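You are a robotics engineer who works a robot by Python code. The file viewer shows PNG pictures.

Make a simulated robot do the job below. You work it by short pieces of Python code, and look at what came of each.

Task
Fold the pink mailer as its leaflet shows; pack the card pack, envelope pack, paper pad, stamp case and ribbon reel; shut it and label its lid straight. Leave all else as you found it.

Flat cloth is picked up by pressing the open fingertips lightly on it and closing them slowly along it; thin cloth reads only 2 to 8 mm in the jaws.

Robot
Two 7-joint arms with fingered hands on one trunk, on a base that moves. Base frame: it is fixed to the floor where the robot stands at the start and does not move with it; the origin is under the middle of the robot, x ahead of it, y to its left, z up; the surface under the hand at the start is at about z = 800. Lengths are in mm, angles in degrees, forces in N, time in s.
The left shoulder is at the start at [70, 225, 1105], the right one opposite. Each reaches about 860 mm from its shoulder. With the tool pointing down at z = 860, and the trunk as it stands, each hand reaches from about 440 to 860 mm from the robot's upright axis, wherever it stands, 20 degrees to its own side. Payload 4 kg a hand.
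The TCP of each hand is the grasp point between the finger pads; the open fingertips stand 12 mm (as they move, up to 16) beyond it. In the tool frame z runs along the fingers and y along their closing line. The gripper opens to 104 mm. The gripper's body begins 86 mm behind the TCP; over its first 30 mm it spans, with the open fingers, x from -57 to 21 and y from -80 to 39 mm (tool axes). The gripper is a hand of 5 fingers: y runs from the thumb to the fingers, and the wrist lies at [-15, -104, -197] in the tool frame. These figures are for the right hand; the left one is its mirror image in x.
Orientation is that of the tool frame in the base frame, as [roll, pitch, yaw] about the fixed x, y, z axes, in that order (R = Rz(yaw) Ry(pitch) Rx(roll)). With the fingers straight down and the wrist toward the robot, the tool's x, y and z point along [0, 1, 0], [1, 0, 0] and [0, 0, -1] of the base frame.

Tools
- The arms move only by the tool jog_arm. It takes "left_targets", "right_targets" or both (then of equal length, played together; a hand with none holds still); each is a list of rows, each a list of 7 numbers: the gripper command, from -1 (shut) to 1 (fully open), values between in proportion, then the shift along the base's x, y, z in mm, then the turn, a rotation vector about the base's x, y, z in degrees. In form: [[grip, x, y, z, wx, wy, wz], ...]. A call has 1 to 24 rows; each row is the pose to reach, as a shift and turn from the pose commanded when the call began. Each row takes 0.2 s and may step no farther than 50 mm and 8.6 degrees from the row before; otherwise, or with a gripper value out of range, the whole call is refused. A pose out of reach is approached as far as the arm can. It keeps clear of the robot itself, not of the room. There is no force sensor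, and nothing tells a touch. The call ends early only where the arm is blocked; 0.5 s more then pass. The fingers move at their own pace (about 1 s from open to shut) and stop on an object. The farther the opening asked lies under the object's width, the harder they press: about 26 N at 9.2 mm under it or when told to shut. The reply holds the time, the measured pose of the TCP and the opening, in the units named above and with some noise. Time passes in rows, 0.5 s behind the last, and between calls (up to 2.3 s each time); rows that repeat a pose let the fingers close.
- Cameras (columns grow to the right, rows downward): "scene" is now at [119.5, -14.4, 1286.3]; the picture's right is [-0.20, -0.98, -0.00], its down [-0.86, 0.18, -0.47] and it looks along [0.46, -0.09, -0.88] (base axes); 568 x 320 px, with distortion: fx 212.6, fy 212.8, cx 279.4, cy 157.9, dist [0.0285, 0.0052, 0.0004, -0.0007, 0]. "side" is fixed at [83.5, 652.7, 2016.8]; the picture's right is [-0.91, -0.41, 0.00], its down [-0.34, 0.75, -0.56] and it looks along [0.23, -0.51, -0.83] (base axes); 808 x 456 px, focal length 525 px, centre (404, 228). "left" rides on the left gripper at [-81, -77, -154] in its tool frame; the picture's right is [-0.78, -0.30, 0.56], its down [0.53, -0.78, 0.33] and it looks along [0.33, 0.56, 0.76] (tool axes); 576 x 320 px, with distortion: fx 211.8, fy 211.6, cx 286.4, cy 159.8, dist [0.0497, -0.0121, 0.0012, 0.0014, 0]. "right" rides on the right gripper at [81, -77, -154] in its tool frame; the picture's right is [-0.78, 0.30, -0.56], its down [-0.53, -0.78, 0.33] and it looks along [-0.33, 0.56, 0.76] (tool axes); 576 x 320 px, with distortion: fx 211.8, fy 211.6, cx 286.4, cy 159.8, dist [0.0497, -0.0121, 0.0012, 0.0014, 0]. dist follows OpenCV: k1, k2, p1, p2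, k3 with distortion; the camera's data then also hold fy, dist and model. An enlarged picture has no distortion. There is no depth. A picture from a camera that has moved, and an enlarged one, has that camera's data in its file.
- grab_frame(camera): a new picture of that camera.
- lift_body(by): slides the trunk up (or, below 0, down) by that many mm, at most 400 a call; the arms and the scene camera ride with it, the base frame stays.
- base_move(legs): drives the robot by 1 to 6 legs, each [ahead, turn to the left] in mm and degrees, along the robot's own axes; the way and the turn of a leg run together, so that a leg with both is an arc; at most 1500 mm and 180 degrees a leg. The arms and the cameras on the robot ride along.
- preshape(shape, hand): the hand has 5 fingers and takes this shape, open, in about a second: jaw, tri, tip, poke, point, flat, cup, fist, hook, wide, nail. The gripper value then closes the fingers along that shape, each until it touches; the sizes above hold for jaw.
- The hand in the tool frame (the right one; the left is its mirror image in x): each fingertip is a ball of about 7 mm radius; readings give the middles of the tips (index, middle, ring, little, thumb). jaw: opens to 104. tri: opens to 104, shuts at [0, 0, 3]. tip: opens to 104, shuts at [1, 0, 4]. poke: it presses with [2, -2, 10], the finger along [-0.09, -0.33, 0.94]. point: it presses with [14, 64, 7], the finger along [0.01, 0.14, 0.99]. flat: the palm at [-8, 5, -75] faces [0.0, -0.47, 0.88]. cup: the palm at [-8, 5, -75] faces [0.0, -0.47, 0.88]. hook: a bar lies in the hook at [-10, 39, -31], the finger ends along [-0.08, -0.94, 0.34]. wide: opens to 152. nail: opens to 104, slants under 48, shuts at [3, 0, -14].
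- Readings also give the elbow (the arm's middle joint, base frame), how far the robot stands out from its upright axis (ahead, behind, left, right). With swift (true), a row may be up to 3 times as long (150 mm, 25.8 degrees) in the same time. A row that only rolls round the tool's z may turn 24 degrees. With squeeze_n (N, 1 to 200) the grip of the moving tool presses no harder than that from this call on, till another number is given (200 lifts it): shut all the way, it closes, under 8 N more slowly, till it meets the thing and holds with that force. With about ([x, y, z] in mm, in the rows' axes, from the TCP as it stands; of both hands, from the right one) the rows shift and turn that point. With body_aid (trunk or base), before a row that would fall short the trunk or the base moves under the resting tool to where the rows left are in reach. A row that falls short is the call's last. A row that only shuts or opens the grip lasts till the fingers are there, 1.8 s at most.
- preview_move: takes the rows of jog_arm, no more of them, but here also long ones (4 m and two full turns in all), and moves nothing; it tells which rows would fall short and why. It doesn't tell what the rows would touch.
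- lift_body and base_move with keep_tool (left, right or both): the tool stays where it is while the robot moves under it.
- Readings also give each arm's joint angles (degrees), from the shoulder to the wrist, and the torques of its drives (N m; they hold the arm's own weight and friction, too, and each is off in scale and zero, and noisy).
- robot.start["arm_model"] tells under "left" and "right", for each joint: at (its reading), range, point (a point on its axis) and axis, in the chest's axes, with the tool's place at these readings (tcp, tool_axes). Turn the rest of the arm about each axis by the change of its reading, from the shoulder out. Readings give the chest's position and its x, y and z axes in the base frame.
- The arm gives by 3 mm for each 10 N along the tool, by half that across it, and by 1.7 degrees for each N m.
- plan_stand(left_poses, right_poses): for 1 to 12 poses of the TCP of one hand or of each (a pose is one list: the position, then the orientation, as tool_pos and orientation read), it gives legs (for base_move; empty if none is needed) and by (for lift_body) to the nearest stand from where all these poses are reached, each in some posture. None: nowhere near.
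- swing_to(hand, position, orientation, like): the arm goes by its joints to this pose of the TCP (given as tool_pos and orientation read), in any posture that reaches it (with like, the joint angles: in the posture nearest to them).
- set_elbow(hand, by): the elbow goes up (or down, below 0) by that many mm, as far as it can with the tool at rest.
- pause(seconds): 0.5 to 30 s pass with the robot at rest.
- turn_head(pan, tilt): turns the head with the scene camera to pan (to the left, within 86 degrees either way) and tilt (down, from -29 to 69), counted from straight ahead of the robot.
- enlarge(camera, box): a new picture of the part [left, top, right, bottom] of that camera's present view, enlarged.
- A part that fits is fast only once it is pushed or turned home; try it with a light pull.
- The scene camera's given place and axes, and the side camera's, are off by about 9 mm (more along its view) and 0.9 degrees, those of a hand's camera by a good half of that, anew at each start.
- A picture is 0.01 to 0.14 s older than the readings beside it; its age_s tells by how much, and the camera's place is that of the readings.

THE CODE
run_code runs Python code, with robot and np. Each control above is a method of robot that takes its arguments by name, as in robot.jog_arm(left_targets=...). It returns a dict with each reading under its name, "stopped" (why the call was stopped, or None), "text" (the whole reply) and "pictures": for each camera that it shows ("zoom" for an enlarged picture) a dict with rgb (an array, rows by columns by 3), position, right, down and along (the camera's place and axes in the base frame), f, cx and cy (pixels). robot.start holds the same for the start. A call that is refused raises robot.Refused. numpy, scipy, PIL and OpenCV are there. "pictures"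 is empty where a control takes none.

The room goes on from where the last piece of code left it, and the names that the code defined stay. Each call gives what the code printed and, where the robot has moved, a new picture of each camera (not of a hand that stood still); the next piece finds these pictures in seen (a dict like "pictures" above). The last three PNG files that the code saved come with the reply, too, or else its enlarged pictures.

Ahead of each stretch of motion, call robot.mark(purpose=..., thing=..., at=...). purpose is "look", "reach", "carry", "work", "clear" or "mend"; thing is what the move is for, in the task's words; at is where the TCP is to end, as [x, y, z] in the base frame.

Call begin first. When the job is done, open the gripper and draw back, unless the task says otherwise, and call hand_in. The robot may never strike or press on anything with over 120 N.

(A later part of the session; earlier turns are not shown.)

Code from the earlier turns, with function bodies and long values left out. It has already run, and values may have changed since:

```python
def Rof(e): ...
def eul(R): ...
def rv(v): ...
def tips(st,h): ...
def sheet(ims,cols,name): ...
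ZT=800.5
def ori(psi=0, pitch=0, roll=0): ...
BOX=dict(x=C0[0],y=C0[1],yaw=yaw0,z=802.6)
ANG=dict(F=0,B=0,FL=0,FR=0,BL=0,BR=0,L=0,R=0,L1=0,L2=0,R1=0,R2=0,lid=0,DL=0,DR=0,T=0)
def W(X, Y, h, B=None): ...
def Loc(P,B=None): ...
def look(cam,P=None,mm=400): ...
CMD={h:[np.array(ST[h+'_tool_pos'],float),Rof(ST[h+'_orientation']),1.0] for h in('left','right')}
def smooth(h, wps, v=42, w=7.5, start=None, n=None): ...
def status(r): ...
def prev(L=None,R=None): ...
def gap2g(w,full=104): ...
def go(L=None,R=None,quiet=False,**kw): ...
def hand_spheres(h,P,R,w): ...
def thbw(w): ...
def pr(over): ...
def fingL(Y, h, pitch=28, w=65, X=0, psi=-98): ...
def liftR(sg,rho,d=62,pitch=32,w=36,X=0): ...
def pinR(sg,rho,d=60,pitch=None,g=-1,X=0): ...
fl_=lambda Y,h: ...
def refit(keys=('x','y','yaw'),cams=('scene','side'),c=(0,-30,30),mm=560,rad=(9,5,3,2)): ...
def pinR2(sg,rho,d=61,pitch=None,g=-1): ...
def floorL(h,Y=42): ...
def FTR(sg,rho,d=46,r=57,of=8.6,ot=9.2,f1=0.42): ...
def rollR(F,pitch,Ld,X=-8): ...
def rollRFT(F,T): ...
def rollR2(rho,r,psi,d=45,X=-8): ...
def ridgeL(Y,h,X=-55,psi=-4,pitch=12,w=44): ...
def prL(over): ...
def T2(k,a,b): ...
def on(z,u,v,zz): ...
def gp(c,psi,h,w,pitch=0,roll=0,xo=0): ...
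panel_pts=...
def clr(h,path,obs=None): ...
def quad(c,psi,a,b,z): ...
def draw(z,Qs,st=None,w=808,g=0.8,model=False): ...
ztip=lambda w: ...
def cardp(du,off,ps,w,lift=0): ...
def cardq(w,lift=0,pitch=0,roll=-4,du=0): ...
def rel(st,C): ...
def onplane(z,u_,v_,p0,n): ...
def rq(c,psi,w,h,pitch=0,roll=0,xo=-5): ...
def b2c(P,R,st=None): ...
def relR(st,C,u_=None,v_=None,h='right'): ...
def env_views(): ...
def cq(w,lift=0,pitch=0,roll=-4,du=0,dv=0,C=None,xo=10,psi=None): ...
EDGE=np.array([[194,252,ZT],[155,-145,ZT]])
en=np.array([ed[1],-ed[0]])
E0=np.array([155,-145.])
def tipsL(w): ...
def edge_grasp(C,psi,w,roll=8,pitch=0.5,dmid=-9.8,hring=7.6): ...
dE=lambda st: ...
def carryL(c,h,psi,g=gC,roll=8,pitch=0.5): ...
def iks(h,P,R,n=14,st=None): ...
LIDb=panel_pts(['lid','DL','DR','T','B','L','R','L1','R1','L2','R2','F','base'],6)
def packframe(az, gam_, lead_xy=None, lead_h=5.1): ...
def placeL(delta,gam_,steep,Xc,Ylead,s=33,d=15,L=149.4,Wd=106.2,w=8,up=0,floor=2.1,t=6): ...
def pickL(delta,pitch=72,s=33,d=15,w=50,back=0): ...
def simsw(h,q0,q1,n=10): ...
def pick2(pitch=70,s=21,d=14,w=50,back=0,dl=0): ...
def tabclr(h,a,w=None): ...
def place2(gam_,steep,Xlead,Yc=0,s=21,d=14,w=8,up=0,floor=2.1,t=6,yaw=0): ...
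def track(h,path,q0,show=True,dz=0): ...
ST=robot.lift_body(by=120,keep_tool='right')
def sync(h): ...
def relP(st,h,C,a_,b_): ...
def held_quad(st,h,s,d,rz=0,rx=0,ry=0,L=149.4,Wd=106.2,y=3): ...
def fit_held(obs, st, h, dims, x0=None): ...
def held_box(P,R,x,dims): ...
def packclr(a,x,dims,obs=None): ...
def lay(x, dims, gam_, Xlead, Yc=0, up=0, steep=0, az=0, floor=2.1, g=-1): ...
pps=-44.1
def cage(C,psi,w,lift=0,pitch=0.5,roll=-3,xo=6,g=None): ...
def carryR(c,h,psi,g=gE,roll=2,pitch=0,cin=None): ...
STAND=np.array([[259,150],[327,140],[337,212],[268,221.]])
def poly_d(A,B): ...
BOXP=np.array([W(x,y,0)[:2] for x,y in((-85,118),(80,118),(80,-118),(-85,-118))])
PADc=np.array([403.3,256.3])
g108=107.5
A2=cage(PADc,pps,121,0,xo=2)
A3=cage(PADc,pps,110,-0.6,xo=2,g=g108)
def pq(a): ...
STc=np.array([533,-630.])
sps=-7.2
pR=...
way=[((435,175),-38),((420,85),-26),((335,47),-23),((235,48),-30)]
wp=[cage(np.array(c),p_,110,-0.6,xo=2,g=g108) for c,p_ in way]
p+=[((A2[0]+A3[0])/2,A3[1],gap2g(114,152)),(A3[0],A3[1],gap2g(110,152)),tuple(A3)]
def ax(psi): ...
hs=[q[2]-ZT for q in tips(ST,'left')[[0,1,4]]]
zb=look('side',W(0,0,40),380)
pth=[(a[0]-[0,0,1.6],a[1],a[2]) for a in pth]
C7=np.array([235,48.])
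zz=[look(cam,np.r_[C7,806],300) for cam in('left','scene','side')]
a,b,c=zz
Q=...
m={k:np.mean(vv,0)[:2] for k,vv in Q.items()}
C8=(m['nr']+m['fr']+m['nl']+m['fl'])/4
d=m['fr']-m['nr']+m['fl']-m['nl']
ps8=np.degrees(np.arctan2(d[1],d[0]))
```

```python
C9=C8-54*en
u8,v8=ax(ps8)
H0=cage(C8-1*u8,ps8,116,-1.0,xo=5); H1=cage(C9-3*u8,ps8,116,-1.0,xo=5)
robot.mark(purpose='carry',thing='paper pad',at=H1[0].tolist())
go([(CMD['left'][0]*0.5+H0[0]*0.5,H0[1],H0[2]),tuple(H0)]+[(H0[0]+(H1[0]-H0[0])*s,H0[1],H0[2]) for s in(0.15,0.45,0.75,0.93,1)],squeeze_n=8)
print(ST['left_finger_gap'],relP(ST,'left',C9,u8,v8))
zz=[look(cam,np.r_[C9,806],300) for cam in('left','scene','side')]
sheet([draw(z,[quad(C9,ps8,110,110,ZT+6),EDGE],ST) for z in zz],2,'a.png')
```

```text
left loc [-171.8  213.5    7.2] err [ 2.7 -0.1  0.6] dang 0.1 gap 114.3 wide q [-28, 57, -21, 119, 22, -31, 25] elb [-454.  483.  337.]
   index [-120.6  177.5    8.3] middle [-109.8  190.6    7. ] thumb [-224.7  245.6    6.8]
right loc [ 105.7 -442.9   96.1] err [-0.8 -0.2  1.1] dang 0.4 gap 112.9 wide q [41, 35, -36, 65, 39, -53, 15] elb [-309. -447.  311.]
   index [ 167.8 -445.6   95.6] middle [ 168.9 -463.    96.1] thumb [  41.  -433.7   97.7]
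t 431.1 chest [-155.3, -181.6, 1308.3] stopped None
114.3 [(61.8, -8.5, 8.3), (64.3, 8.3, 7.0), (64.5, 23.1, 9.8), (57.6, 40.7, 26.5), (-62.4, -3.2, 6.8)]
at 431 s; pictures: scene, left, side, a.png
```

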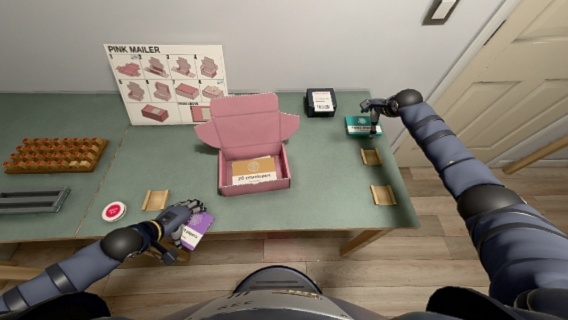

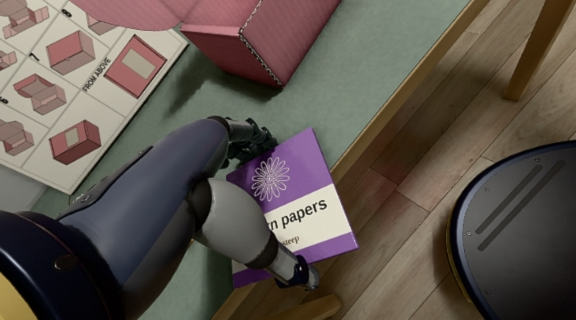

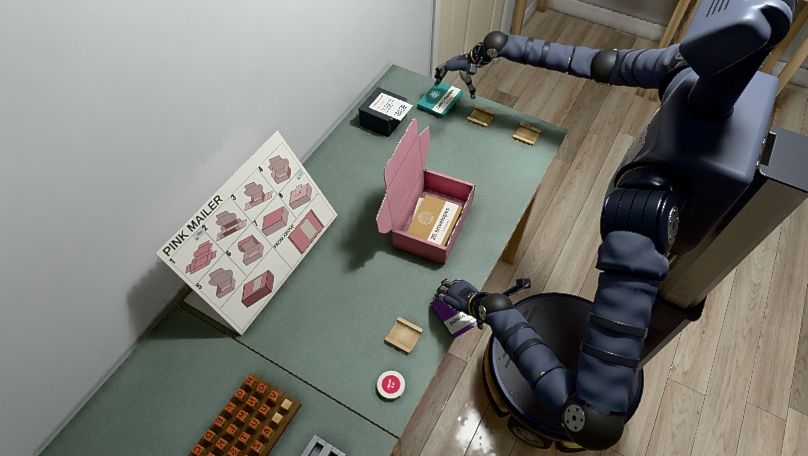

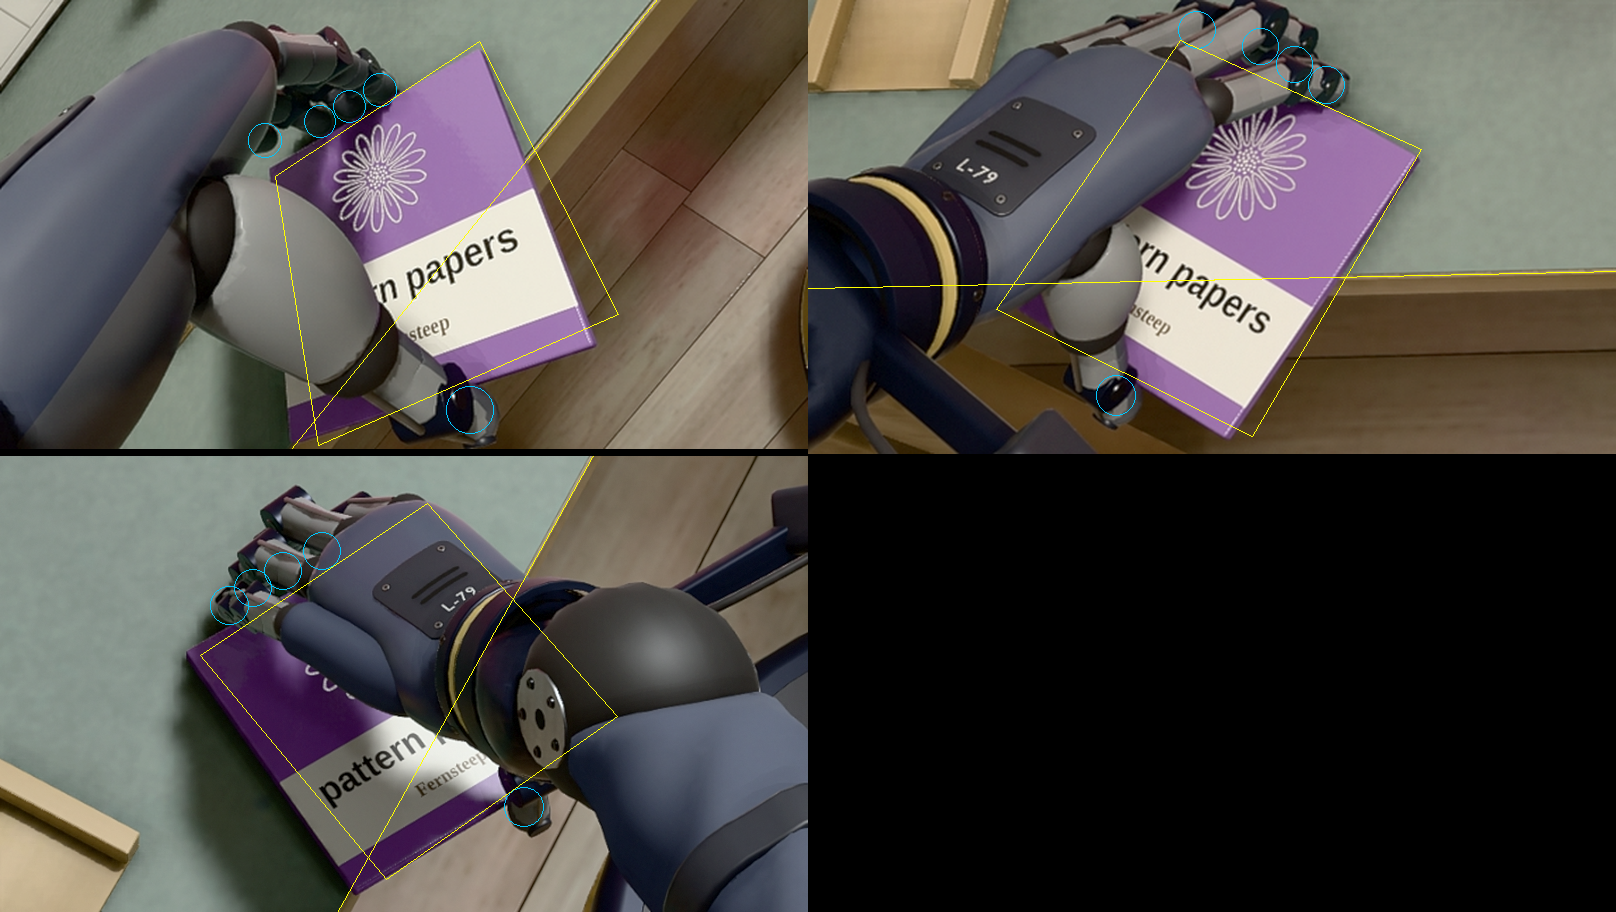

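```python
a,b,c=zz
Q={'nr':[on(a,592,341,ZT+6),on(b,419,432,ZT+6)],'fr':[on(a,478,46,ZT+6),on(b,608,154,ZT+6)],'nl':[on(a,288,442,ZT+6),on(c,356,429,ZT+6)],'fl':[on(a,270,169,ZT+6),on(c,187,196,ZT+6)]}
for k,vv in Q.items(): print(k,[q[:2].round(1).tolist() for q in vv])
m={k:np.mean(vv,0)[:2] for k,vv in Q.items()}; C9=(m['nr']+m['fr']+m['nl']+m['fl'])/4; d=m['fr']-m['nr']+m['fl']-m['nl']; ps9=np.degrees(np.arctan2(d[1],d[0])); print(C9,ps9,(C9-E0)@en)
u9,v9=ax(ps9)
def handbox(h,a,c,psi,dims,hc):
    S=hand_spheres(h,a[0],a[1],max((a[2]+1)*76,0)); q=np.abs((S[:,:3]-np.r_[c,ZT+hc])@rv([0,0,psi]))-np.array(dims)/2
    d=np.linalg.norm(np.maximum(q,0),axis=1)+np.minimum(q.max(1),0)-S[:,3]; return round(float(d.min()),1),int(d.argmin())
def thumb_at(du,h,pitch,w,dv=-4):
    R=ori(ps9,pitch,0); t=thbw(w); return [np.r_[C9+du*u9+dv*v9,ZT+h]-R@t,R,gap2g(w,152)]
def pick3(pitch=66,d=20,w=50,dv=-4):
    R=ori(ps9,pitch,0); return [np.r_[C9+(d-55)*u9+dv*v9,ZT+3.8]-R@np.array([0,0,3.5]),R,gap2g(w,152)]
wp=[thumb_at(-69,9,6,119,-6),thumb_at(-76,0,24,112),thumb_at(-72,-18,48,80),pick3()]
pthA=smooth('left',wp,w=8.0); print(len(pthA),[handbox('left',a,C9,ps9,(110,110,6),3) for a in pthA],[tabclr('left',a)[0] for a in pthA], tabclr('left',pick3(w=8)))
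zb=[look(cam,W(0,0,40),380) for cam in('scene','side')]
```

```text
nr [[119.1, 43.9], [119.6, 42.3]]
fr [[212.3, -19.2], [211.2, -18.9]]
nl [[182.5, 137.8], [180.9, 135.5]]
fl [[273.3, 74.0], [272.2, 75.4]]
[196.39  58.87] -34.07550103676671 21.256310809006422
9 [(6.0, 32), (7.7, 32), (11.5, 32), (12.5, 32), (15.5, 32), (17.3, 32), (14.8, 32), (14.4, 32), (16.0, 33)] [14.8, 28.7, 37.0, 37.1, 37.9, 37.0, 30.9, 23.0, 13.9] (6.4, 32)
at 431 s; pictures: 1767_zoom.png, 1769_zoom.png
```

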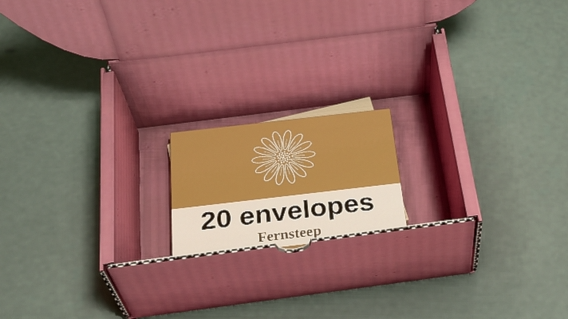

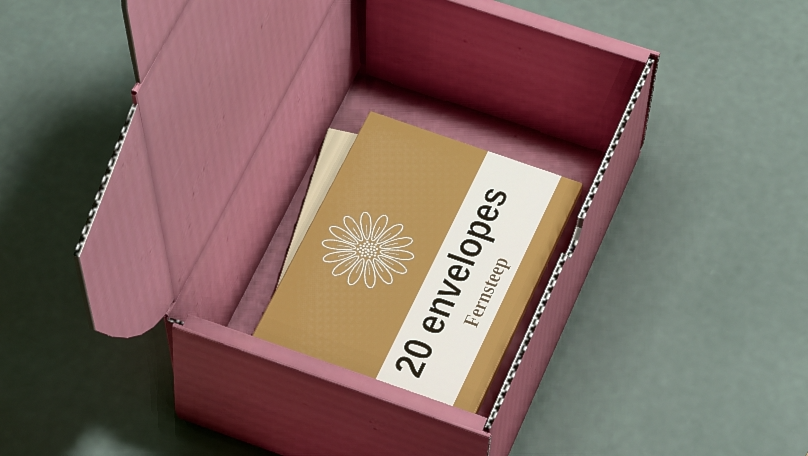

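```python
zs=refit(('x','y','yaw','lid'),c=(0,0,60),mm=480); print(BOX,ANG['lid'])
LIDb=panel_pts(['lid','DL','DR','T','B','L','R','L1','R1','L2','R2','F','base'],6)
pk=pick3(); DP=(110,6,110); xp=np.array([4,-2,39,4,0,0.])
L1=[pk[0]+[16,-8,64],ori(ps9,58,0),-1]
wp2=[[np.array([225,10,ZT+150]),ori(-28,38,0),-1],[np.array([290,-75,ZT+200]),ori(-14,22,0),None],lay(xp,DP,70,42,up=84,floor=15)]
pthB=smooth('left',wp2,w=8.0,v=42,start=L1); print(len(pthB),[packclr(a,xp,DP) for a in pthB],clr('left',pthB,LIDb))
r=prev(pthA+[tuple(L1)]+pthB+[tuple(lay(xp,DP,62,50,floor=15))])
if not any('short' in k for k in r):
    robot.mark(purpose='reach',thing='paper pad',at=pk[0].tolist())
    go(pthA,quiet=True,squeeze_n=200)
    print(ST['left_finger_gap'],relP(ST,'left',C9,u9,v9))
    zz=[look(cam,np.r_[C9,806],300) for cam in('left','scene','side')]
    sheet([draw(z,[quad(C9,ps9,110,110,ZT+6),EDGE],ST) for z in zz]+[draw(zs[1],[],None,model=True)],2,'a.png')
```

```text
n [143, 198] med 0.32
{'x': 358.9, 'y': -158.9, 'yaw': 1.4, 'lid': -2.1}
{'x': np.float64(358.9375490515061), 'y': np.float64(-158.9383185084693), 'yaw': np.float64(1.4353449587729452), 'z': 802.6, 'rx': 0, 'ry': 0} -2.112449689215127
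9 [52.2, 34.3, 15.1, 13.3, 27.5, 32.0, 32.0, 40.1, 36.5] [115.0, 100.2, 92.3, 93.8, 102.7, 109.8, 112.5, 91.5, 65.5]
every row is in reach
left fingertips at the last pose, as now bent (base frame): [[418.0, -167.0, 936.0], [420.0, -149.0, 937.0], [417.0, -135.0, 939.0], [402.0, -119.0, 951.0], [312.0, -163.0, 870.0]]
55.0 [(-21.3, -9.7, 34.5), (-19.8, 7.7, 34.7), (-24.9, 23.5, 36.4), (-35.7, 38.2, 44.0), (-49.6, -3.7, -27.7)]
at 433 s; pictures: scene, left, side, a.png
```

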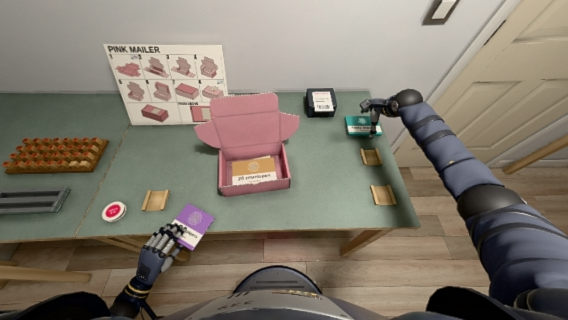

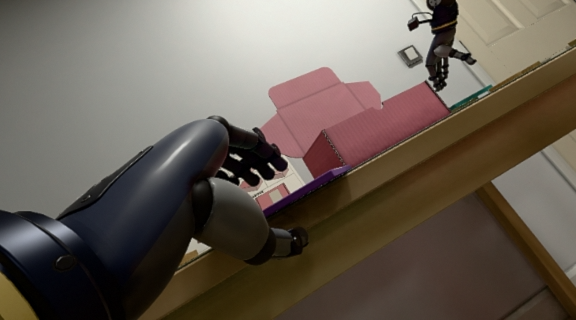

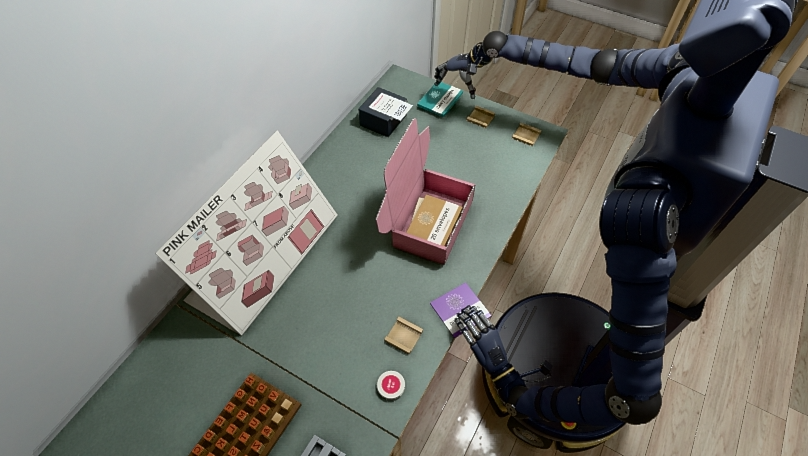

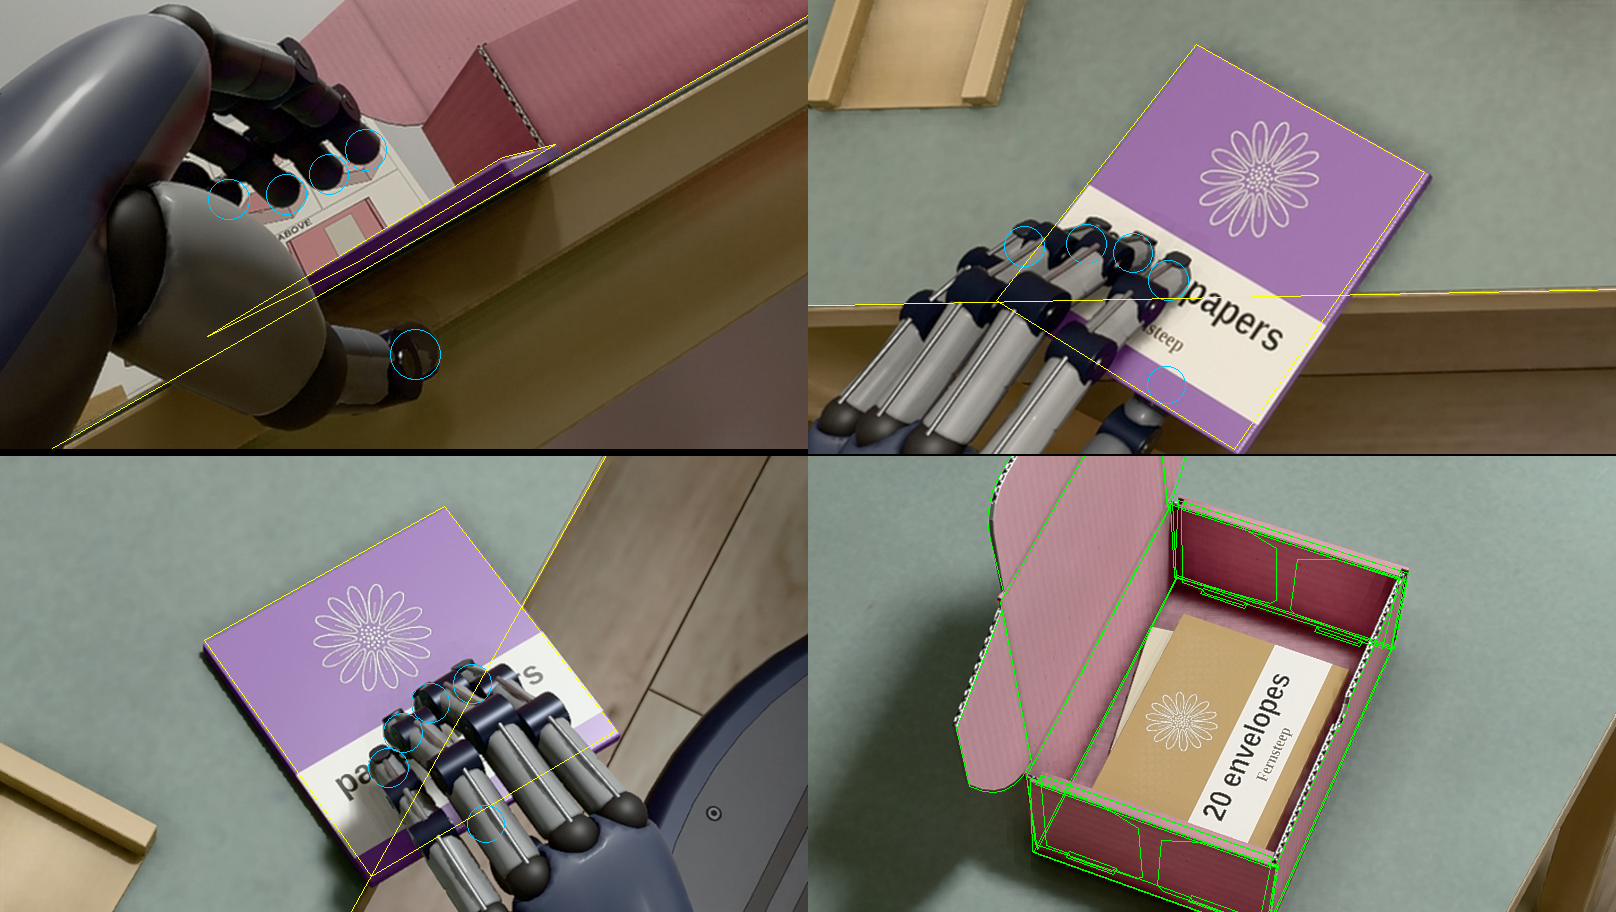

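```python
P=pk[0]+np.r_[1.5*u9,0]
go([(P,pk[1],gap2g(28,152)),(P,pk[1],gap2g(12,152)),(P,pk[1],-1),(P,pk[1],-1)],quiet=True,squeeze_n=200)
print(ST['left_finger_gap'],relP(ST,'left',C9,u9,v9))
if ST['left_finger_gap']>5:
    robot.mark(purpose='carry',thing='paper pad',at=lay(xp,DP,40,50,floor=15)[0].tolist())
    wp2=[[P+[0,0,12],pk[1],-1],[P+[14,-6,70],ori(ps9,57,0),-1],[np.array([212,22,ZT+160]),ori(-28,38,0),-1],[np.array([285,-72,ZT+205]),ori(-14,22,0),None],lay(xp,DP,70,42,up=78,floor=15)]
    pthB=smooth('left',wp2,w=8.0,v=42); print(len(pthB),[packclr(a,xp,DP) for a in pthB])
    go(pthB)
zz=[look(cam,W(0,0,130),380) for cam in('scene','side','left')]
Q=held_box(np.array(ST['left_tool_pos']),Rof(ST['left_orientation']),xp,DP)
sheet([draw(z,[Q[:4],Q[4:]],ST) for z in zz],2,'a.png')
```

```text
7.1 [(-32.2, -14.8, 14.2), (-32.5, 5.4, 14.3), (-35.1, 23.7, 15.1), (-46.8, 37.6, 20.1), (-41.7, -6.1, -1.0)]
11 [77.7, 70.1, 59.0, 44.0, 29.0, 25.9, 35.1, 37.0, 35.5, 40.3, 35.8]
left loc [  9.1  -1.8 186.9] err [-0.   2.2  2.8] dang 0.2 gap 6.7 wide q [10, 9, -39, 118, -30, -78, 45] elb [-335.  233.  186.]
   index [ 19.   -6.4 188. ] middle [ 17.1   7.6 188.2] thumb [  4.   -3.9 182.9]
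right loc [ 108.9 -444.7   95.8] err [-1.1 -0.8  0.8] dang 0.4 gap 112.9 wide q [41, 35, -36, 65, 39, -53, 15] elb [-305. -445.  310.]
   index [ 169.8 -448.    93.8] middle [ 171.9 -465.2   95.8] thumb [  44.2 -435.    97.4]
t 438.3 chest [-154.3, -180.4, 1307.1] stopped None
at 438 s; pictures: scene, left, side, a.png
```

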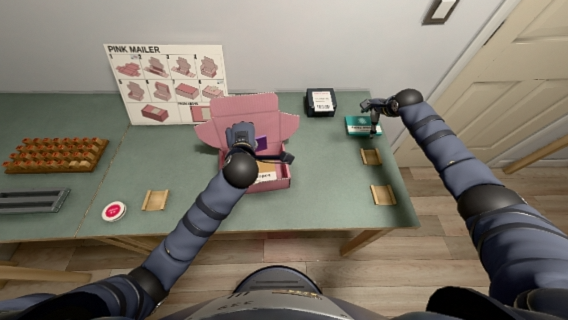

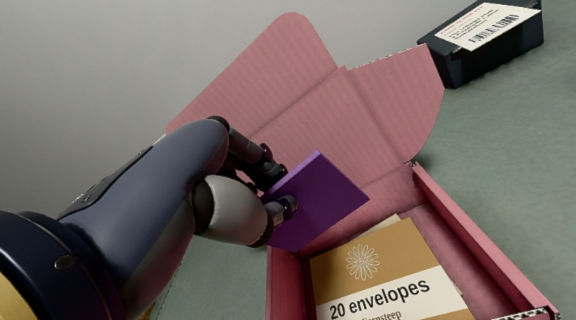

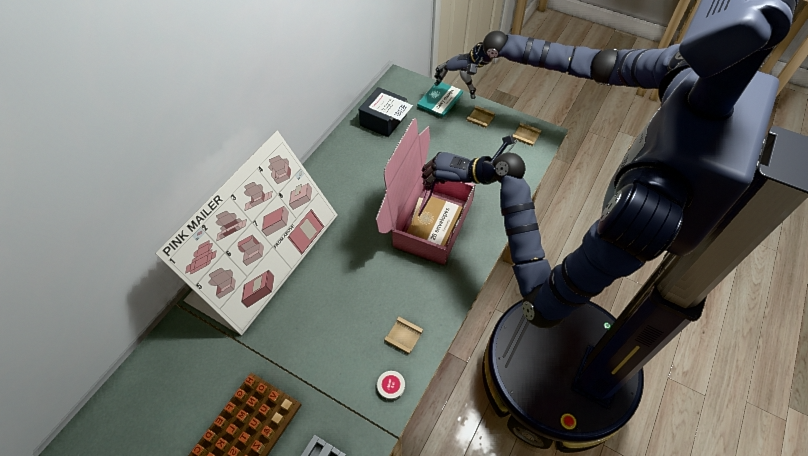

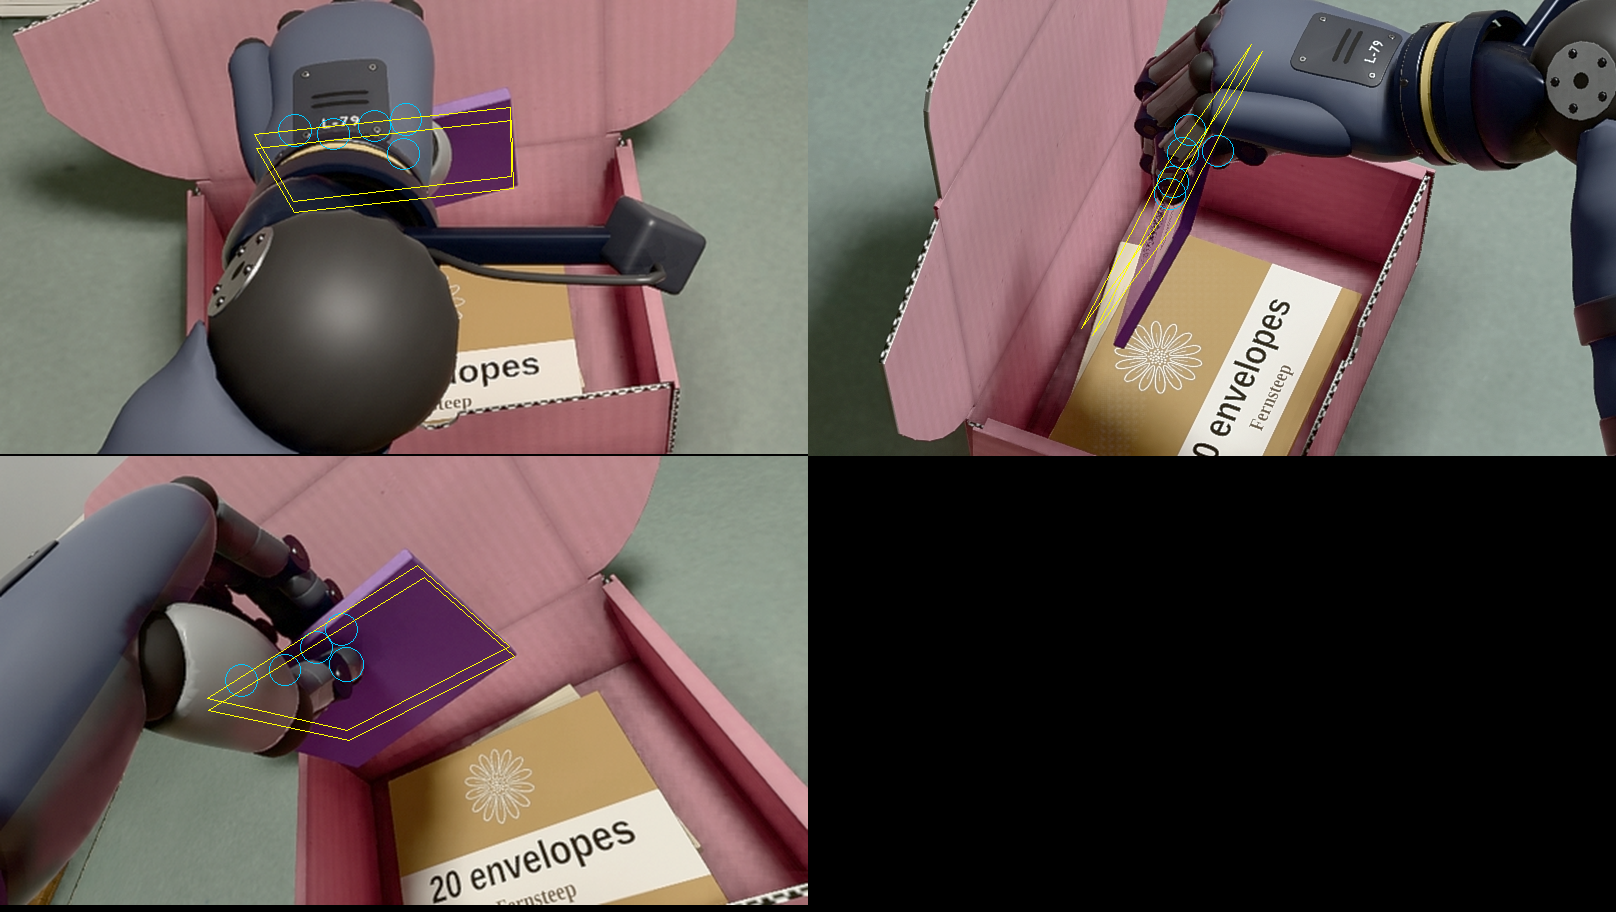

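```python
a,b,c=zz
xp2=fit_held([(a,508,88,(-1,1,-1)),(a,511,101,(-1,-1,-1)),(a,517,186,(-1,-1,1)),(b,317,348,(1,-1,1)),(b,306,344,(1,1,1)),(c,405,93,(-1,1,-1)),(c,413,103,(-1,-1,-1)),(c,516,200,(-1,-1,1)),(c,357,311,(1,-1,1))],ST,'left',DP,xp)
print('env corners',[Loc(q).round(1).tolist() for q in(on(c,598,236,ZT+15),on(c,389,324,ZT+15),on(b,552,293,ZT+15),on(b,381,236,ZT+15))])
print('pinch in pad',((np.array([-2,2,2.])-xp2[:3])@rv(xp2[3:])).round(1))
Xl=50
nx=[lay(xp2,DP,68,46,up=36,floor=15),lay(xp2,DP,62,Xl,up=1,floor=15),lay(xp2,DP,51,Xl,steep=20,g=gap2g(18,152),floor=15),lay(xp2,DP,41,Xl,steep=42,g=gap2g(30,152),floor=15),lay(xp2,DP,36,Xl,steep=58,g=gap2g(50,152),floor=15)]
pth=smooth('left',nx[:2],v=30); pth+=smooth('left',nx[2:],start=pth[-1],v=14,w=5)
print(len(pth),clr('left',pth,LIDb),[Loc(a[0]).round().tolist() for a in nx]); r=prev(pth)
```

```text
fit [ 3.5 -6.  37.   8.6  0.3 -8.4] res [-0.8, 0.3, -0.5, -0.0, -1.1, 0.9, 0.4, -0.3, 0.1, -0.5, 0.6, -0.2, 0.3, -0.2, -0.3, -0.3, 0.5, -0.4]
env corners [[53.6, -76.0, 15.0], [58.5, 82.5, 15.0], [-55.1, -77.7, 15.0], [39.2, -77.9, 15.0]]
pinch in pad [ -6.    1.8 -35.8]
10 [59.1, 56.2, 42.4, 35.7, 27.7, 21.4, 16.4, 12.7, 9.8, 8.6] [[11.0, -4.0, 140.0], [6.0, -4.0, 101.0], [-7.0, -4.0, 90.0], [-18.0, -4.0, 80.0], [-22.0, -4.0, 74.0]]
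every row is in reach
left fingertips at the last pose, as now bent (base frame): [[345.0, -169.0, 873.0], [346.0, -154.0, 874.0], [346.0, -137.0, 877.0], [346.0, -122.0, 888.0], [330.0, -164.0, 874.0]]
at 438 s; pictures: scene, side
```

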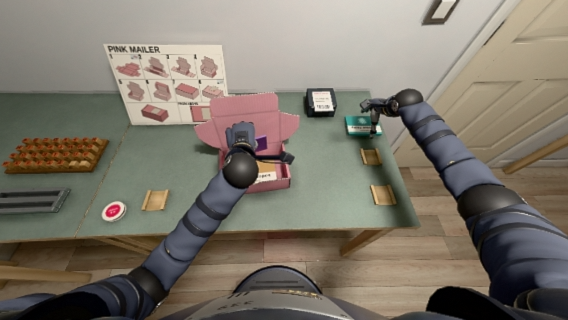

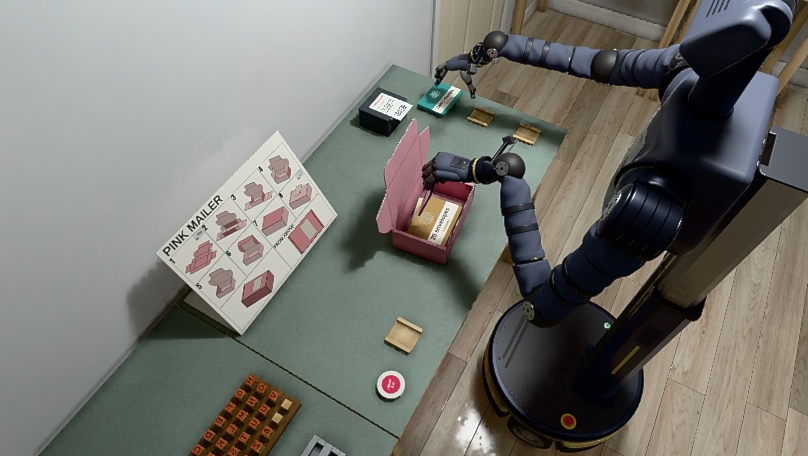

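```python
pth=[(a[0]+[2,-1,-2.5],a[1],a[2]) for a in pth]
go(pth)
zz=[look(cam,W(0,0,30),330) for cam in('scene','side','left')]
sheet([draw(z,[quad(W(-3,0,0)[:2],1.4,110,110,ZT+21)],ST) for z in zz],2,'a.png')
```

```text
left loc [-21.7  -4.6  70.6] err [-1.2  0.2 -0.7] dang 0.1 gap 49.0 wide q [11, 14, -40, 108, -9, -75, 44] elb [-323.  263.  191.]
   index [  9.5 -15.2  69. ] middle [11.7  1.9 69.7] thumb [-52.9  -0.1  64.8]
right loc [ 108.6 -443.6   95.5] err [-1.4  0.3  0.5] dang 0.4 gap 112.9 wide q [41, 35, -36, 65, 39, -53, 15] elb [-305. -445.  310.]
   index [ 170.9 -447.6   93.8] middle [ 171.6 -464.1   95.5] thumb [  43.9 -433.9   97.1]
t 440.7 chest [-154.1, -181.3, 1306.8] stopped None
at 441 s; pictures: scene, left, side, a.png
```

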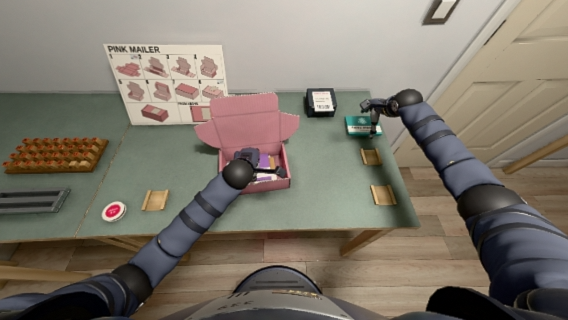

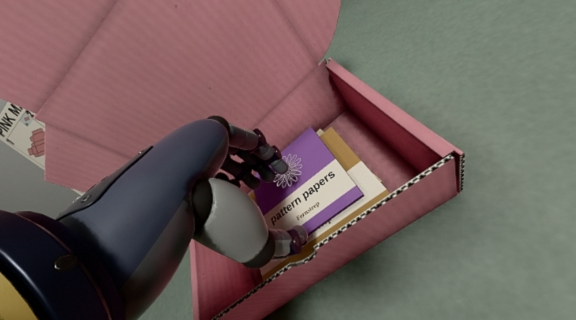

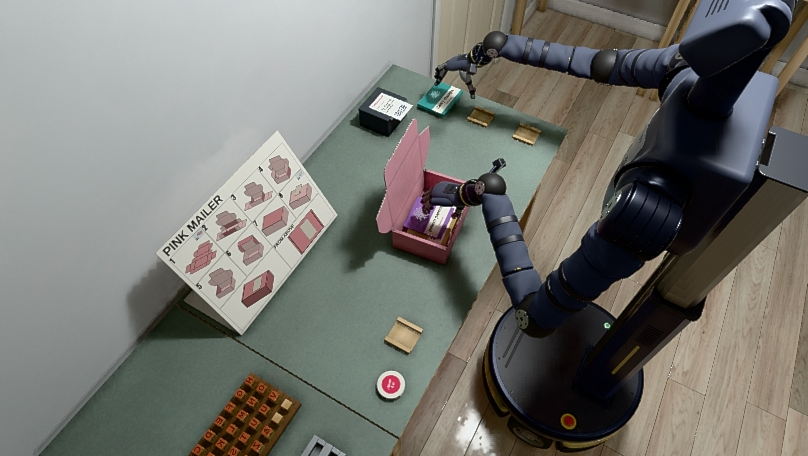

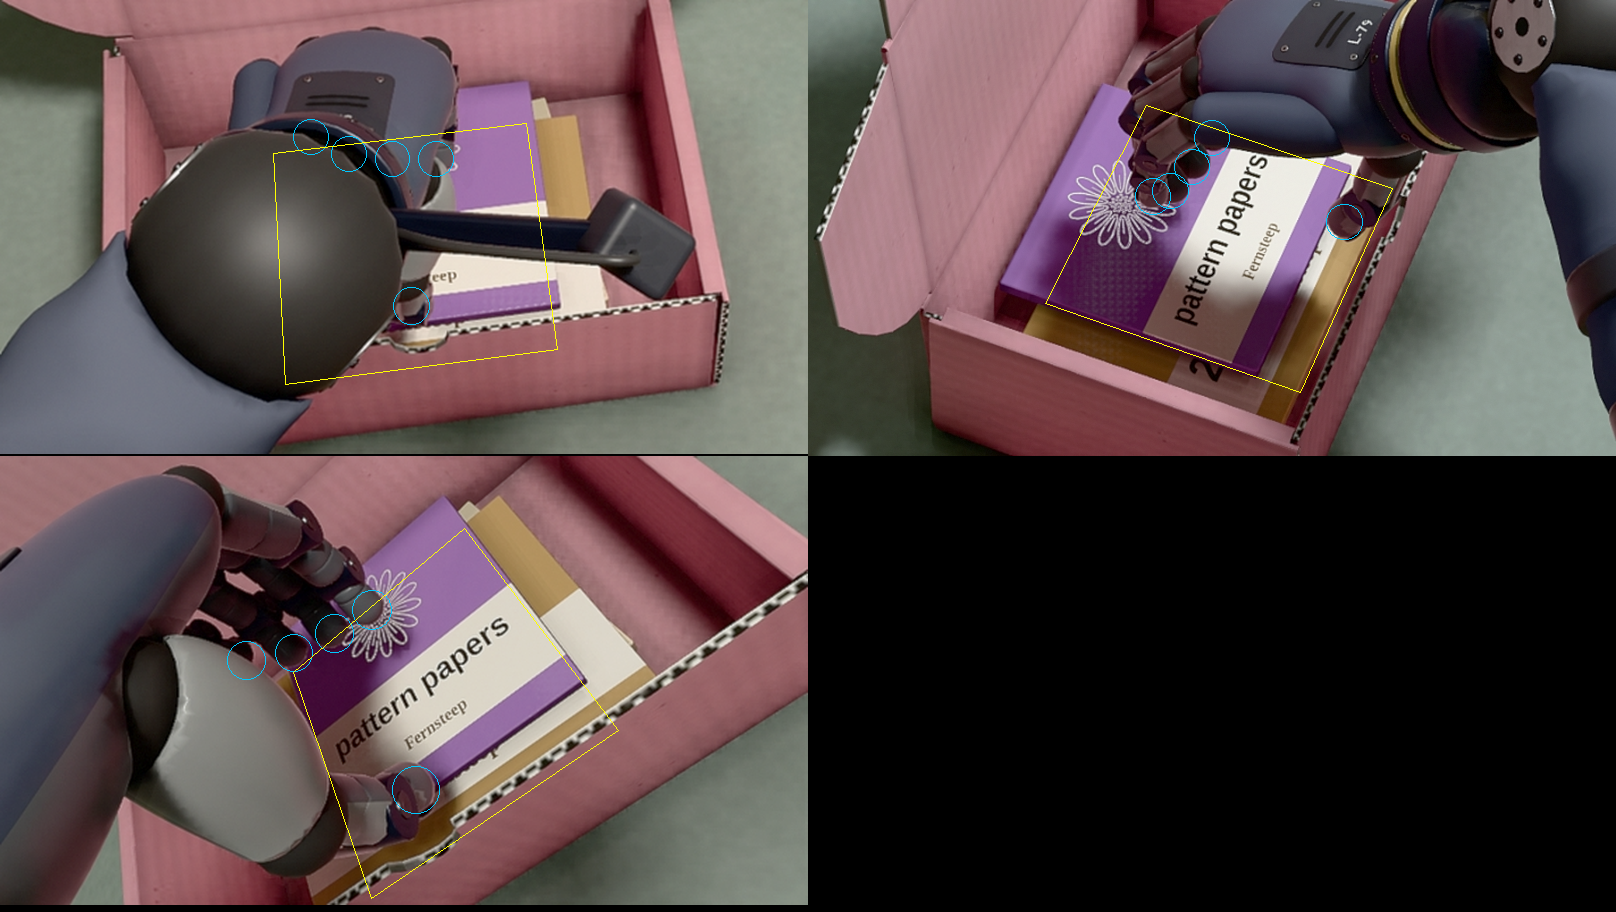

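```python
RLc=np.array([272,308.]); g84=gap2g(86,152)
P,R,g=CMD['left']
wp=[[P+[4,6,45],R,g],[W(-28,110,138),ori(-8,0,0),gap2g(70,152)],[np.r_[280,210,ZT+135],ori(-12,0,0),g84],[np.r_[RLc+[-1,-6],ZT+128],ori(-14,0,0),g84]]
pth=smooth('left',wp,v=45); print(len(pth),clr('left',pth,LIDb)); r=prev(pth)
if not any('short' in k for k in r):
    robot.mark(purpose='reach',thing='ribbon reel',at=[272,308,811])
    go(pth,quiet=True)
    c0=ST['chest position'][2]; l0=np.array(ST['left_tool_pos'])
    ST=robot.lift_body(by=-70,keep_tool='right'); CMD['left'][0]=CMD['left'][0]+np.array(ST['left_tool_pos'])-l0
    status(ST)
    zr=[look(cam,np.r_[RLc,810],170) for cam in('left','scene')]
    zt=[look(cam,np.r_[STc,820],260) for cam in('right','side','scene')]
    circ=lambda c,r,z:np.array([[c[0]+r*np.cos(t),c[1]+r*np.sin(t),z] for t in np.linspace(0,2*np.pi,40)])
    sheet([draw(z,[circ(RLc,32,ZT+13)],ST) for z in zr]+[draw(z,[quad(STc,sps,99,135,823),quad(STc,sps,99,135,809)],ST) for z in zt]+[draw(look('side',W(0,0,40),380),[],None,model=True)],2,'a.png')
```

```text
13 [33.7, 42.6, 48.2, 48.9, 52.2, 73.2, 91.0, 117.0, 148.1, 181.5, 216.1, 251.8, 288.1]
every row is in reach
left fingertips at the last pose, as now bent (base frame): [[300.0, 288.0, 925.0], [304.0, 305.0, 926.0], [309.0, 321.0, 929.0], [314.0, 335.0, 942.0], [240.0, 310.0, 926.0]]
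left loc [-75.6 463.2  58.3] err [ 1.  -0.  -0.9] dang 0.2 gap 84.7 wide q [-45, 59, 34, 104, 76, -45, -17] elb [-480.  506.  315.]
   index [-29.2 443.8  55.7] middle [-24.1 460.6  56. ] thumb [-124.2  476.4   55.4]
right loc [ 108.8 -444.6   97. ] err [-1.2 -0.7  2. ] dang 0.4 gap 112.9 wide q [45, 39, -35, 73, 41, -62, 17] elb [-304. -464.  260.]
   index [ 170.4 -448.1   96. ] middle [ 171.8 -465.1   97. ] thumb [  44.1 -434.9   98.6]
t 445.6 chest [-155.5, -180.5, 1238.4] stopped None
at 446 s; pictures: scene, left, side, a.png
```

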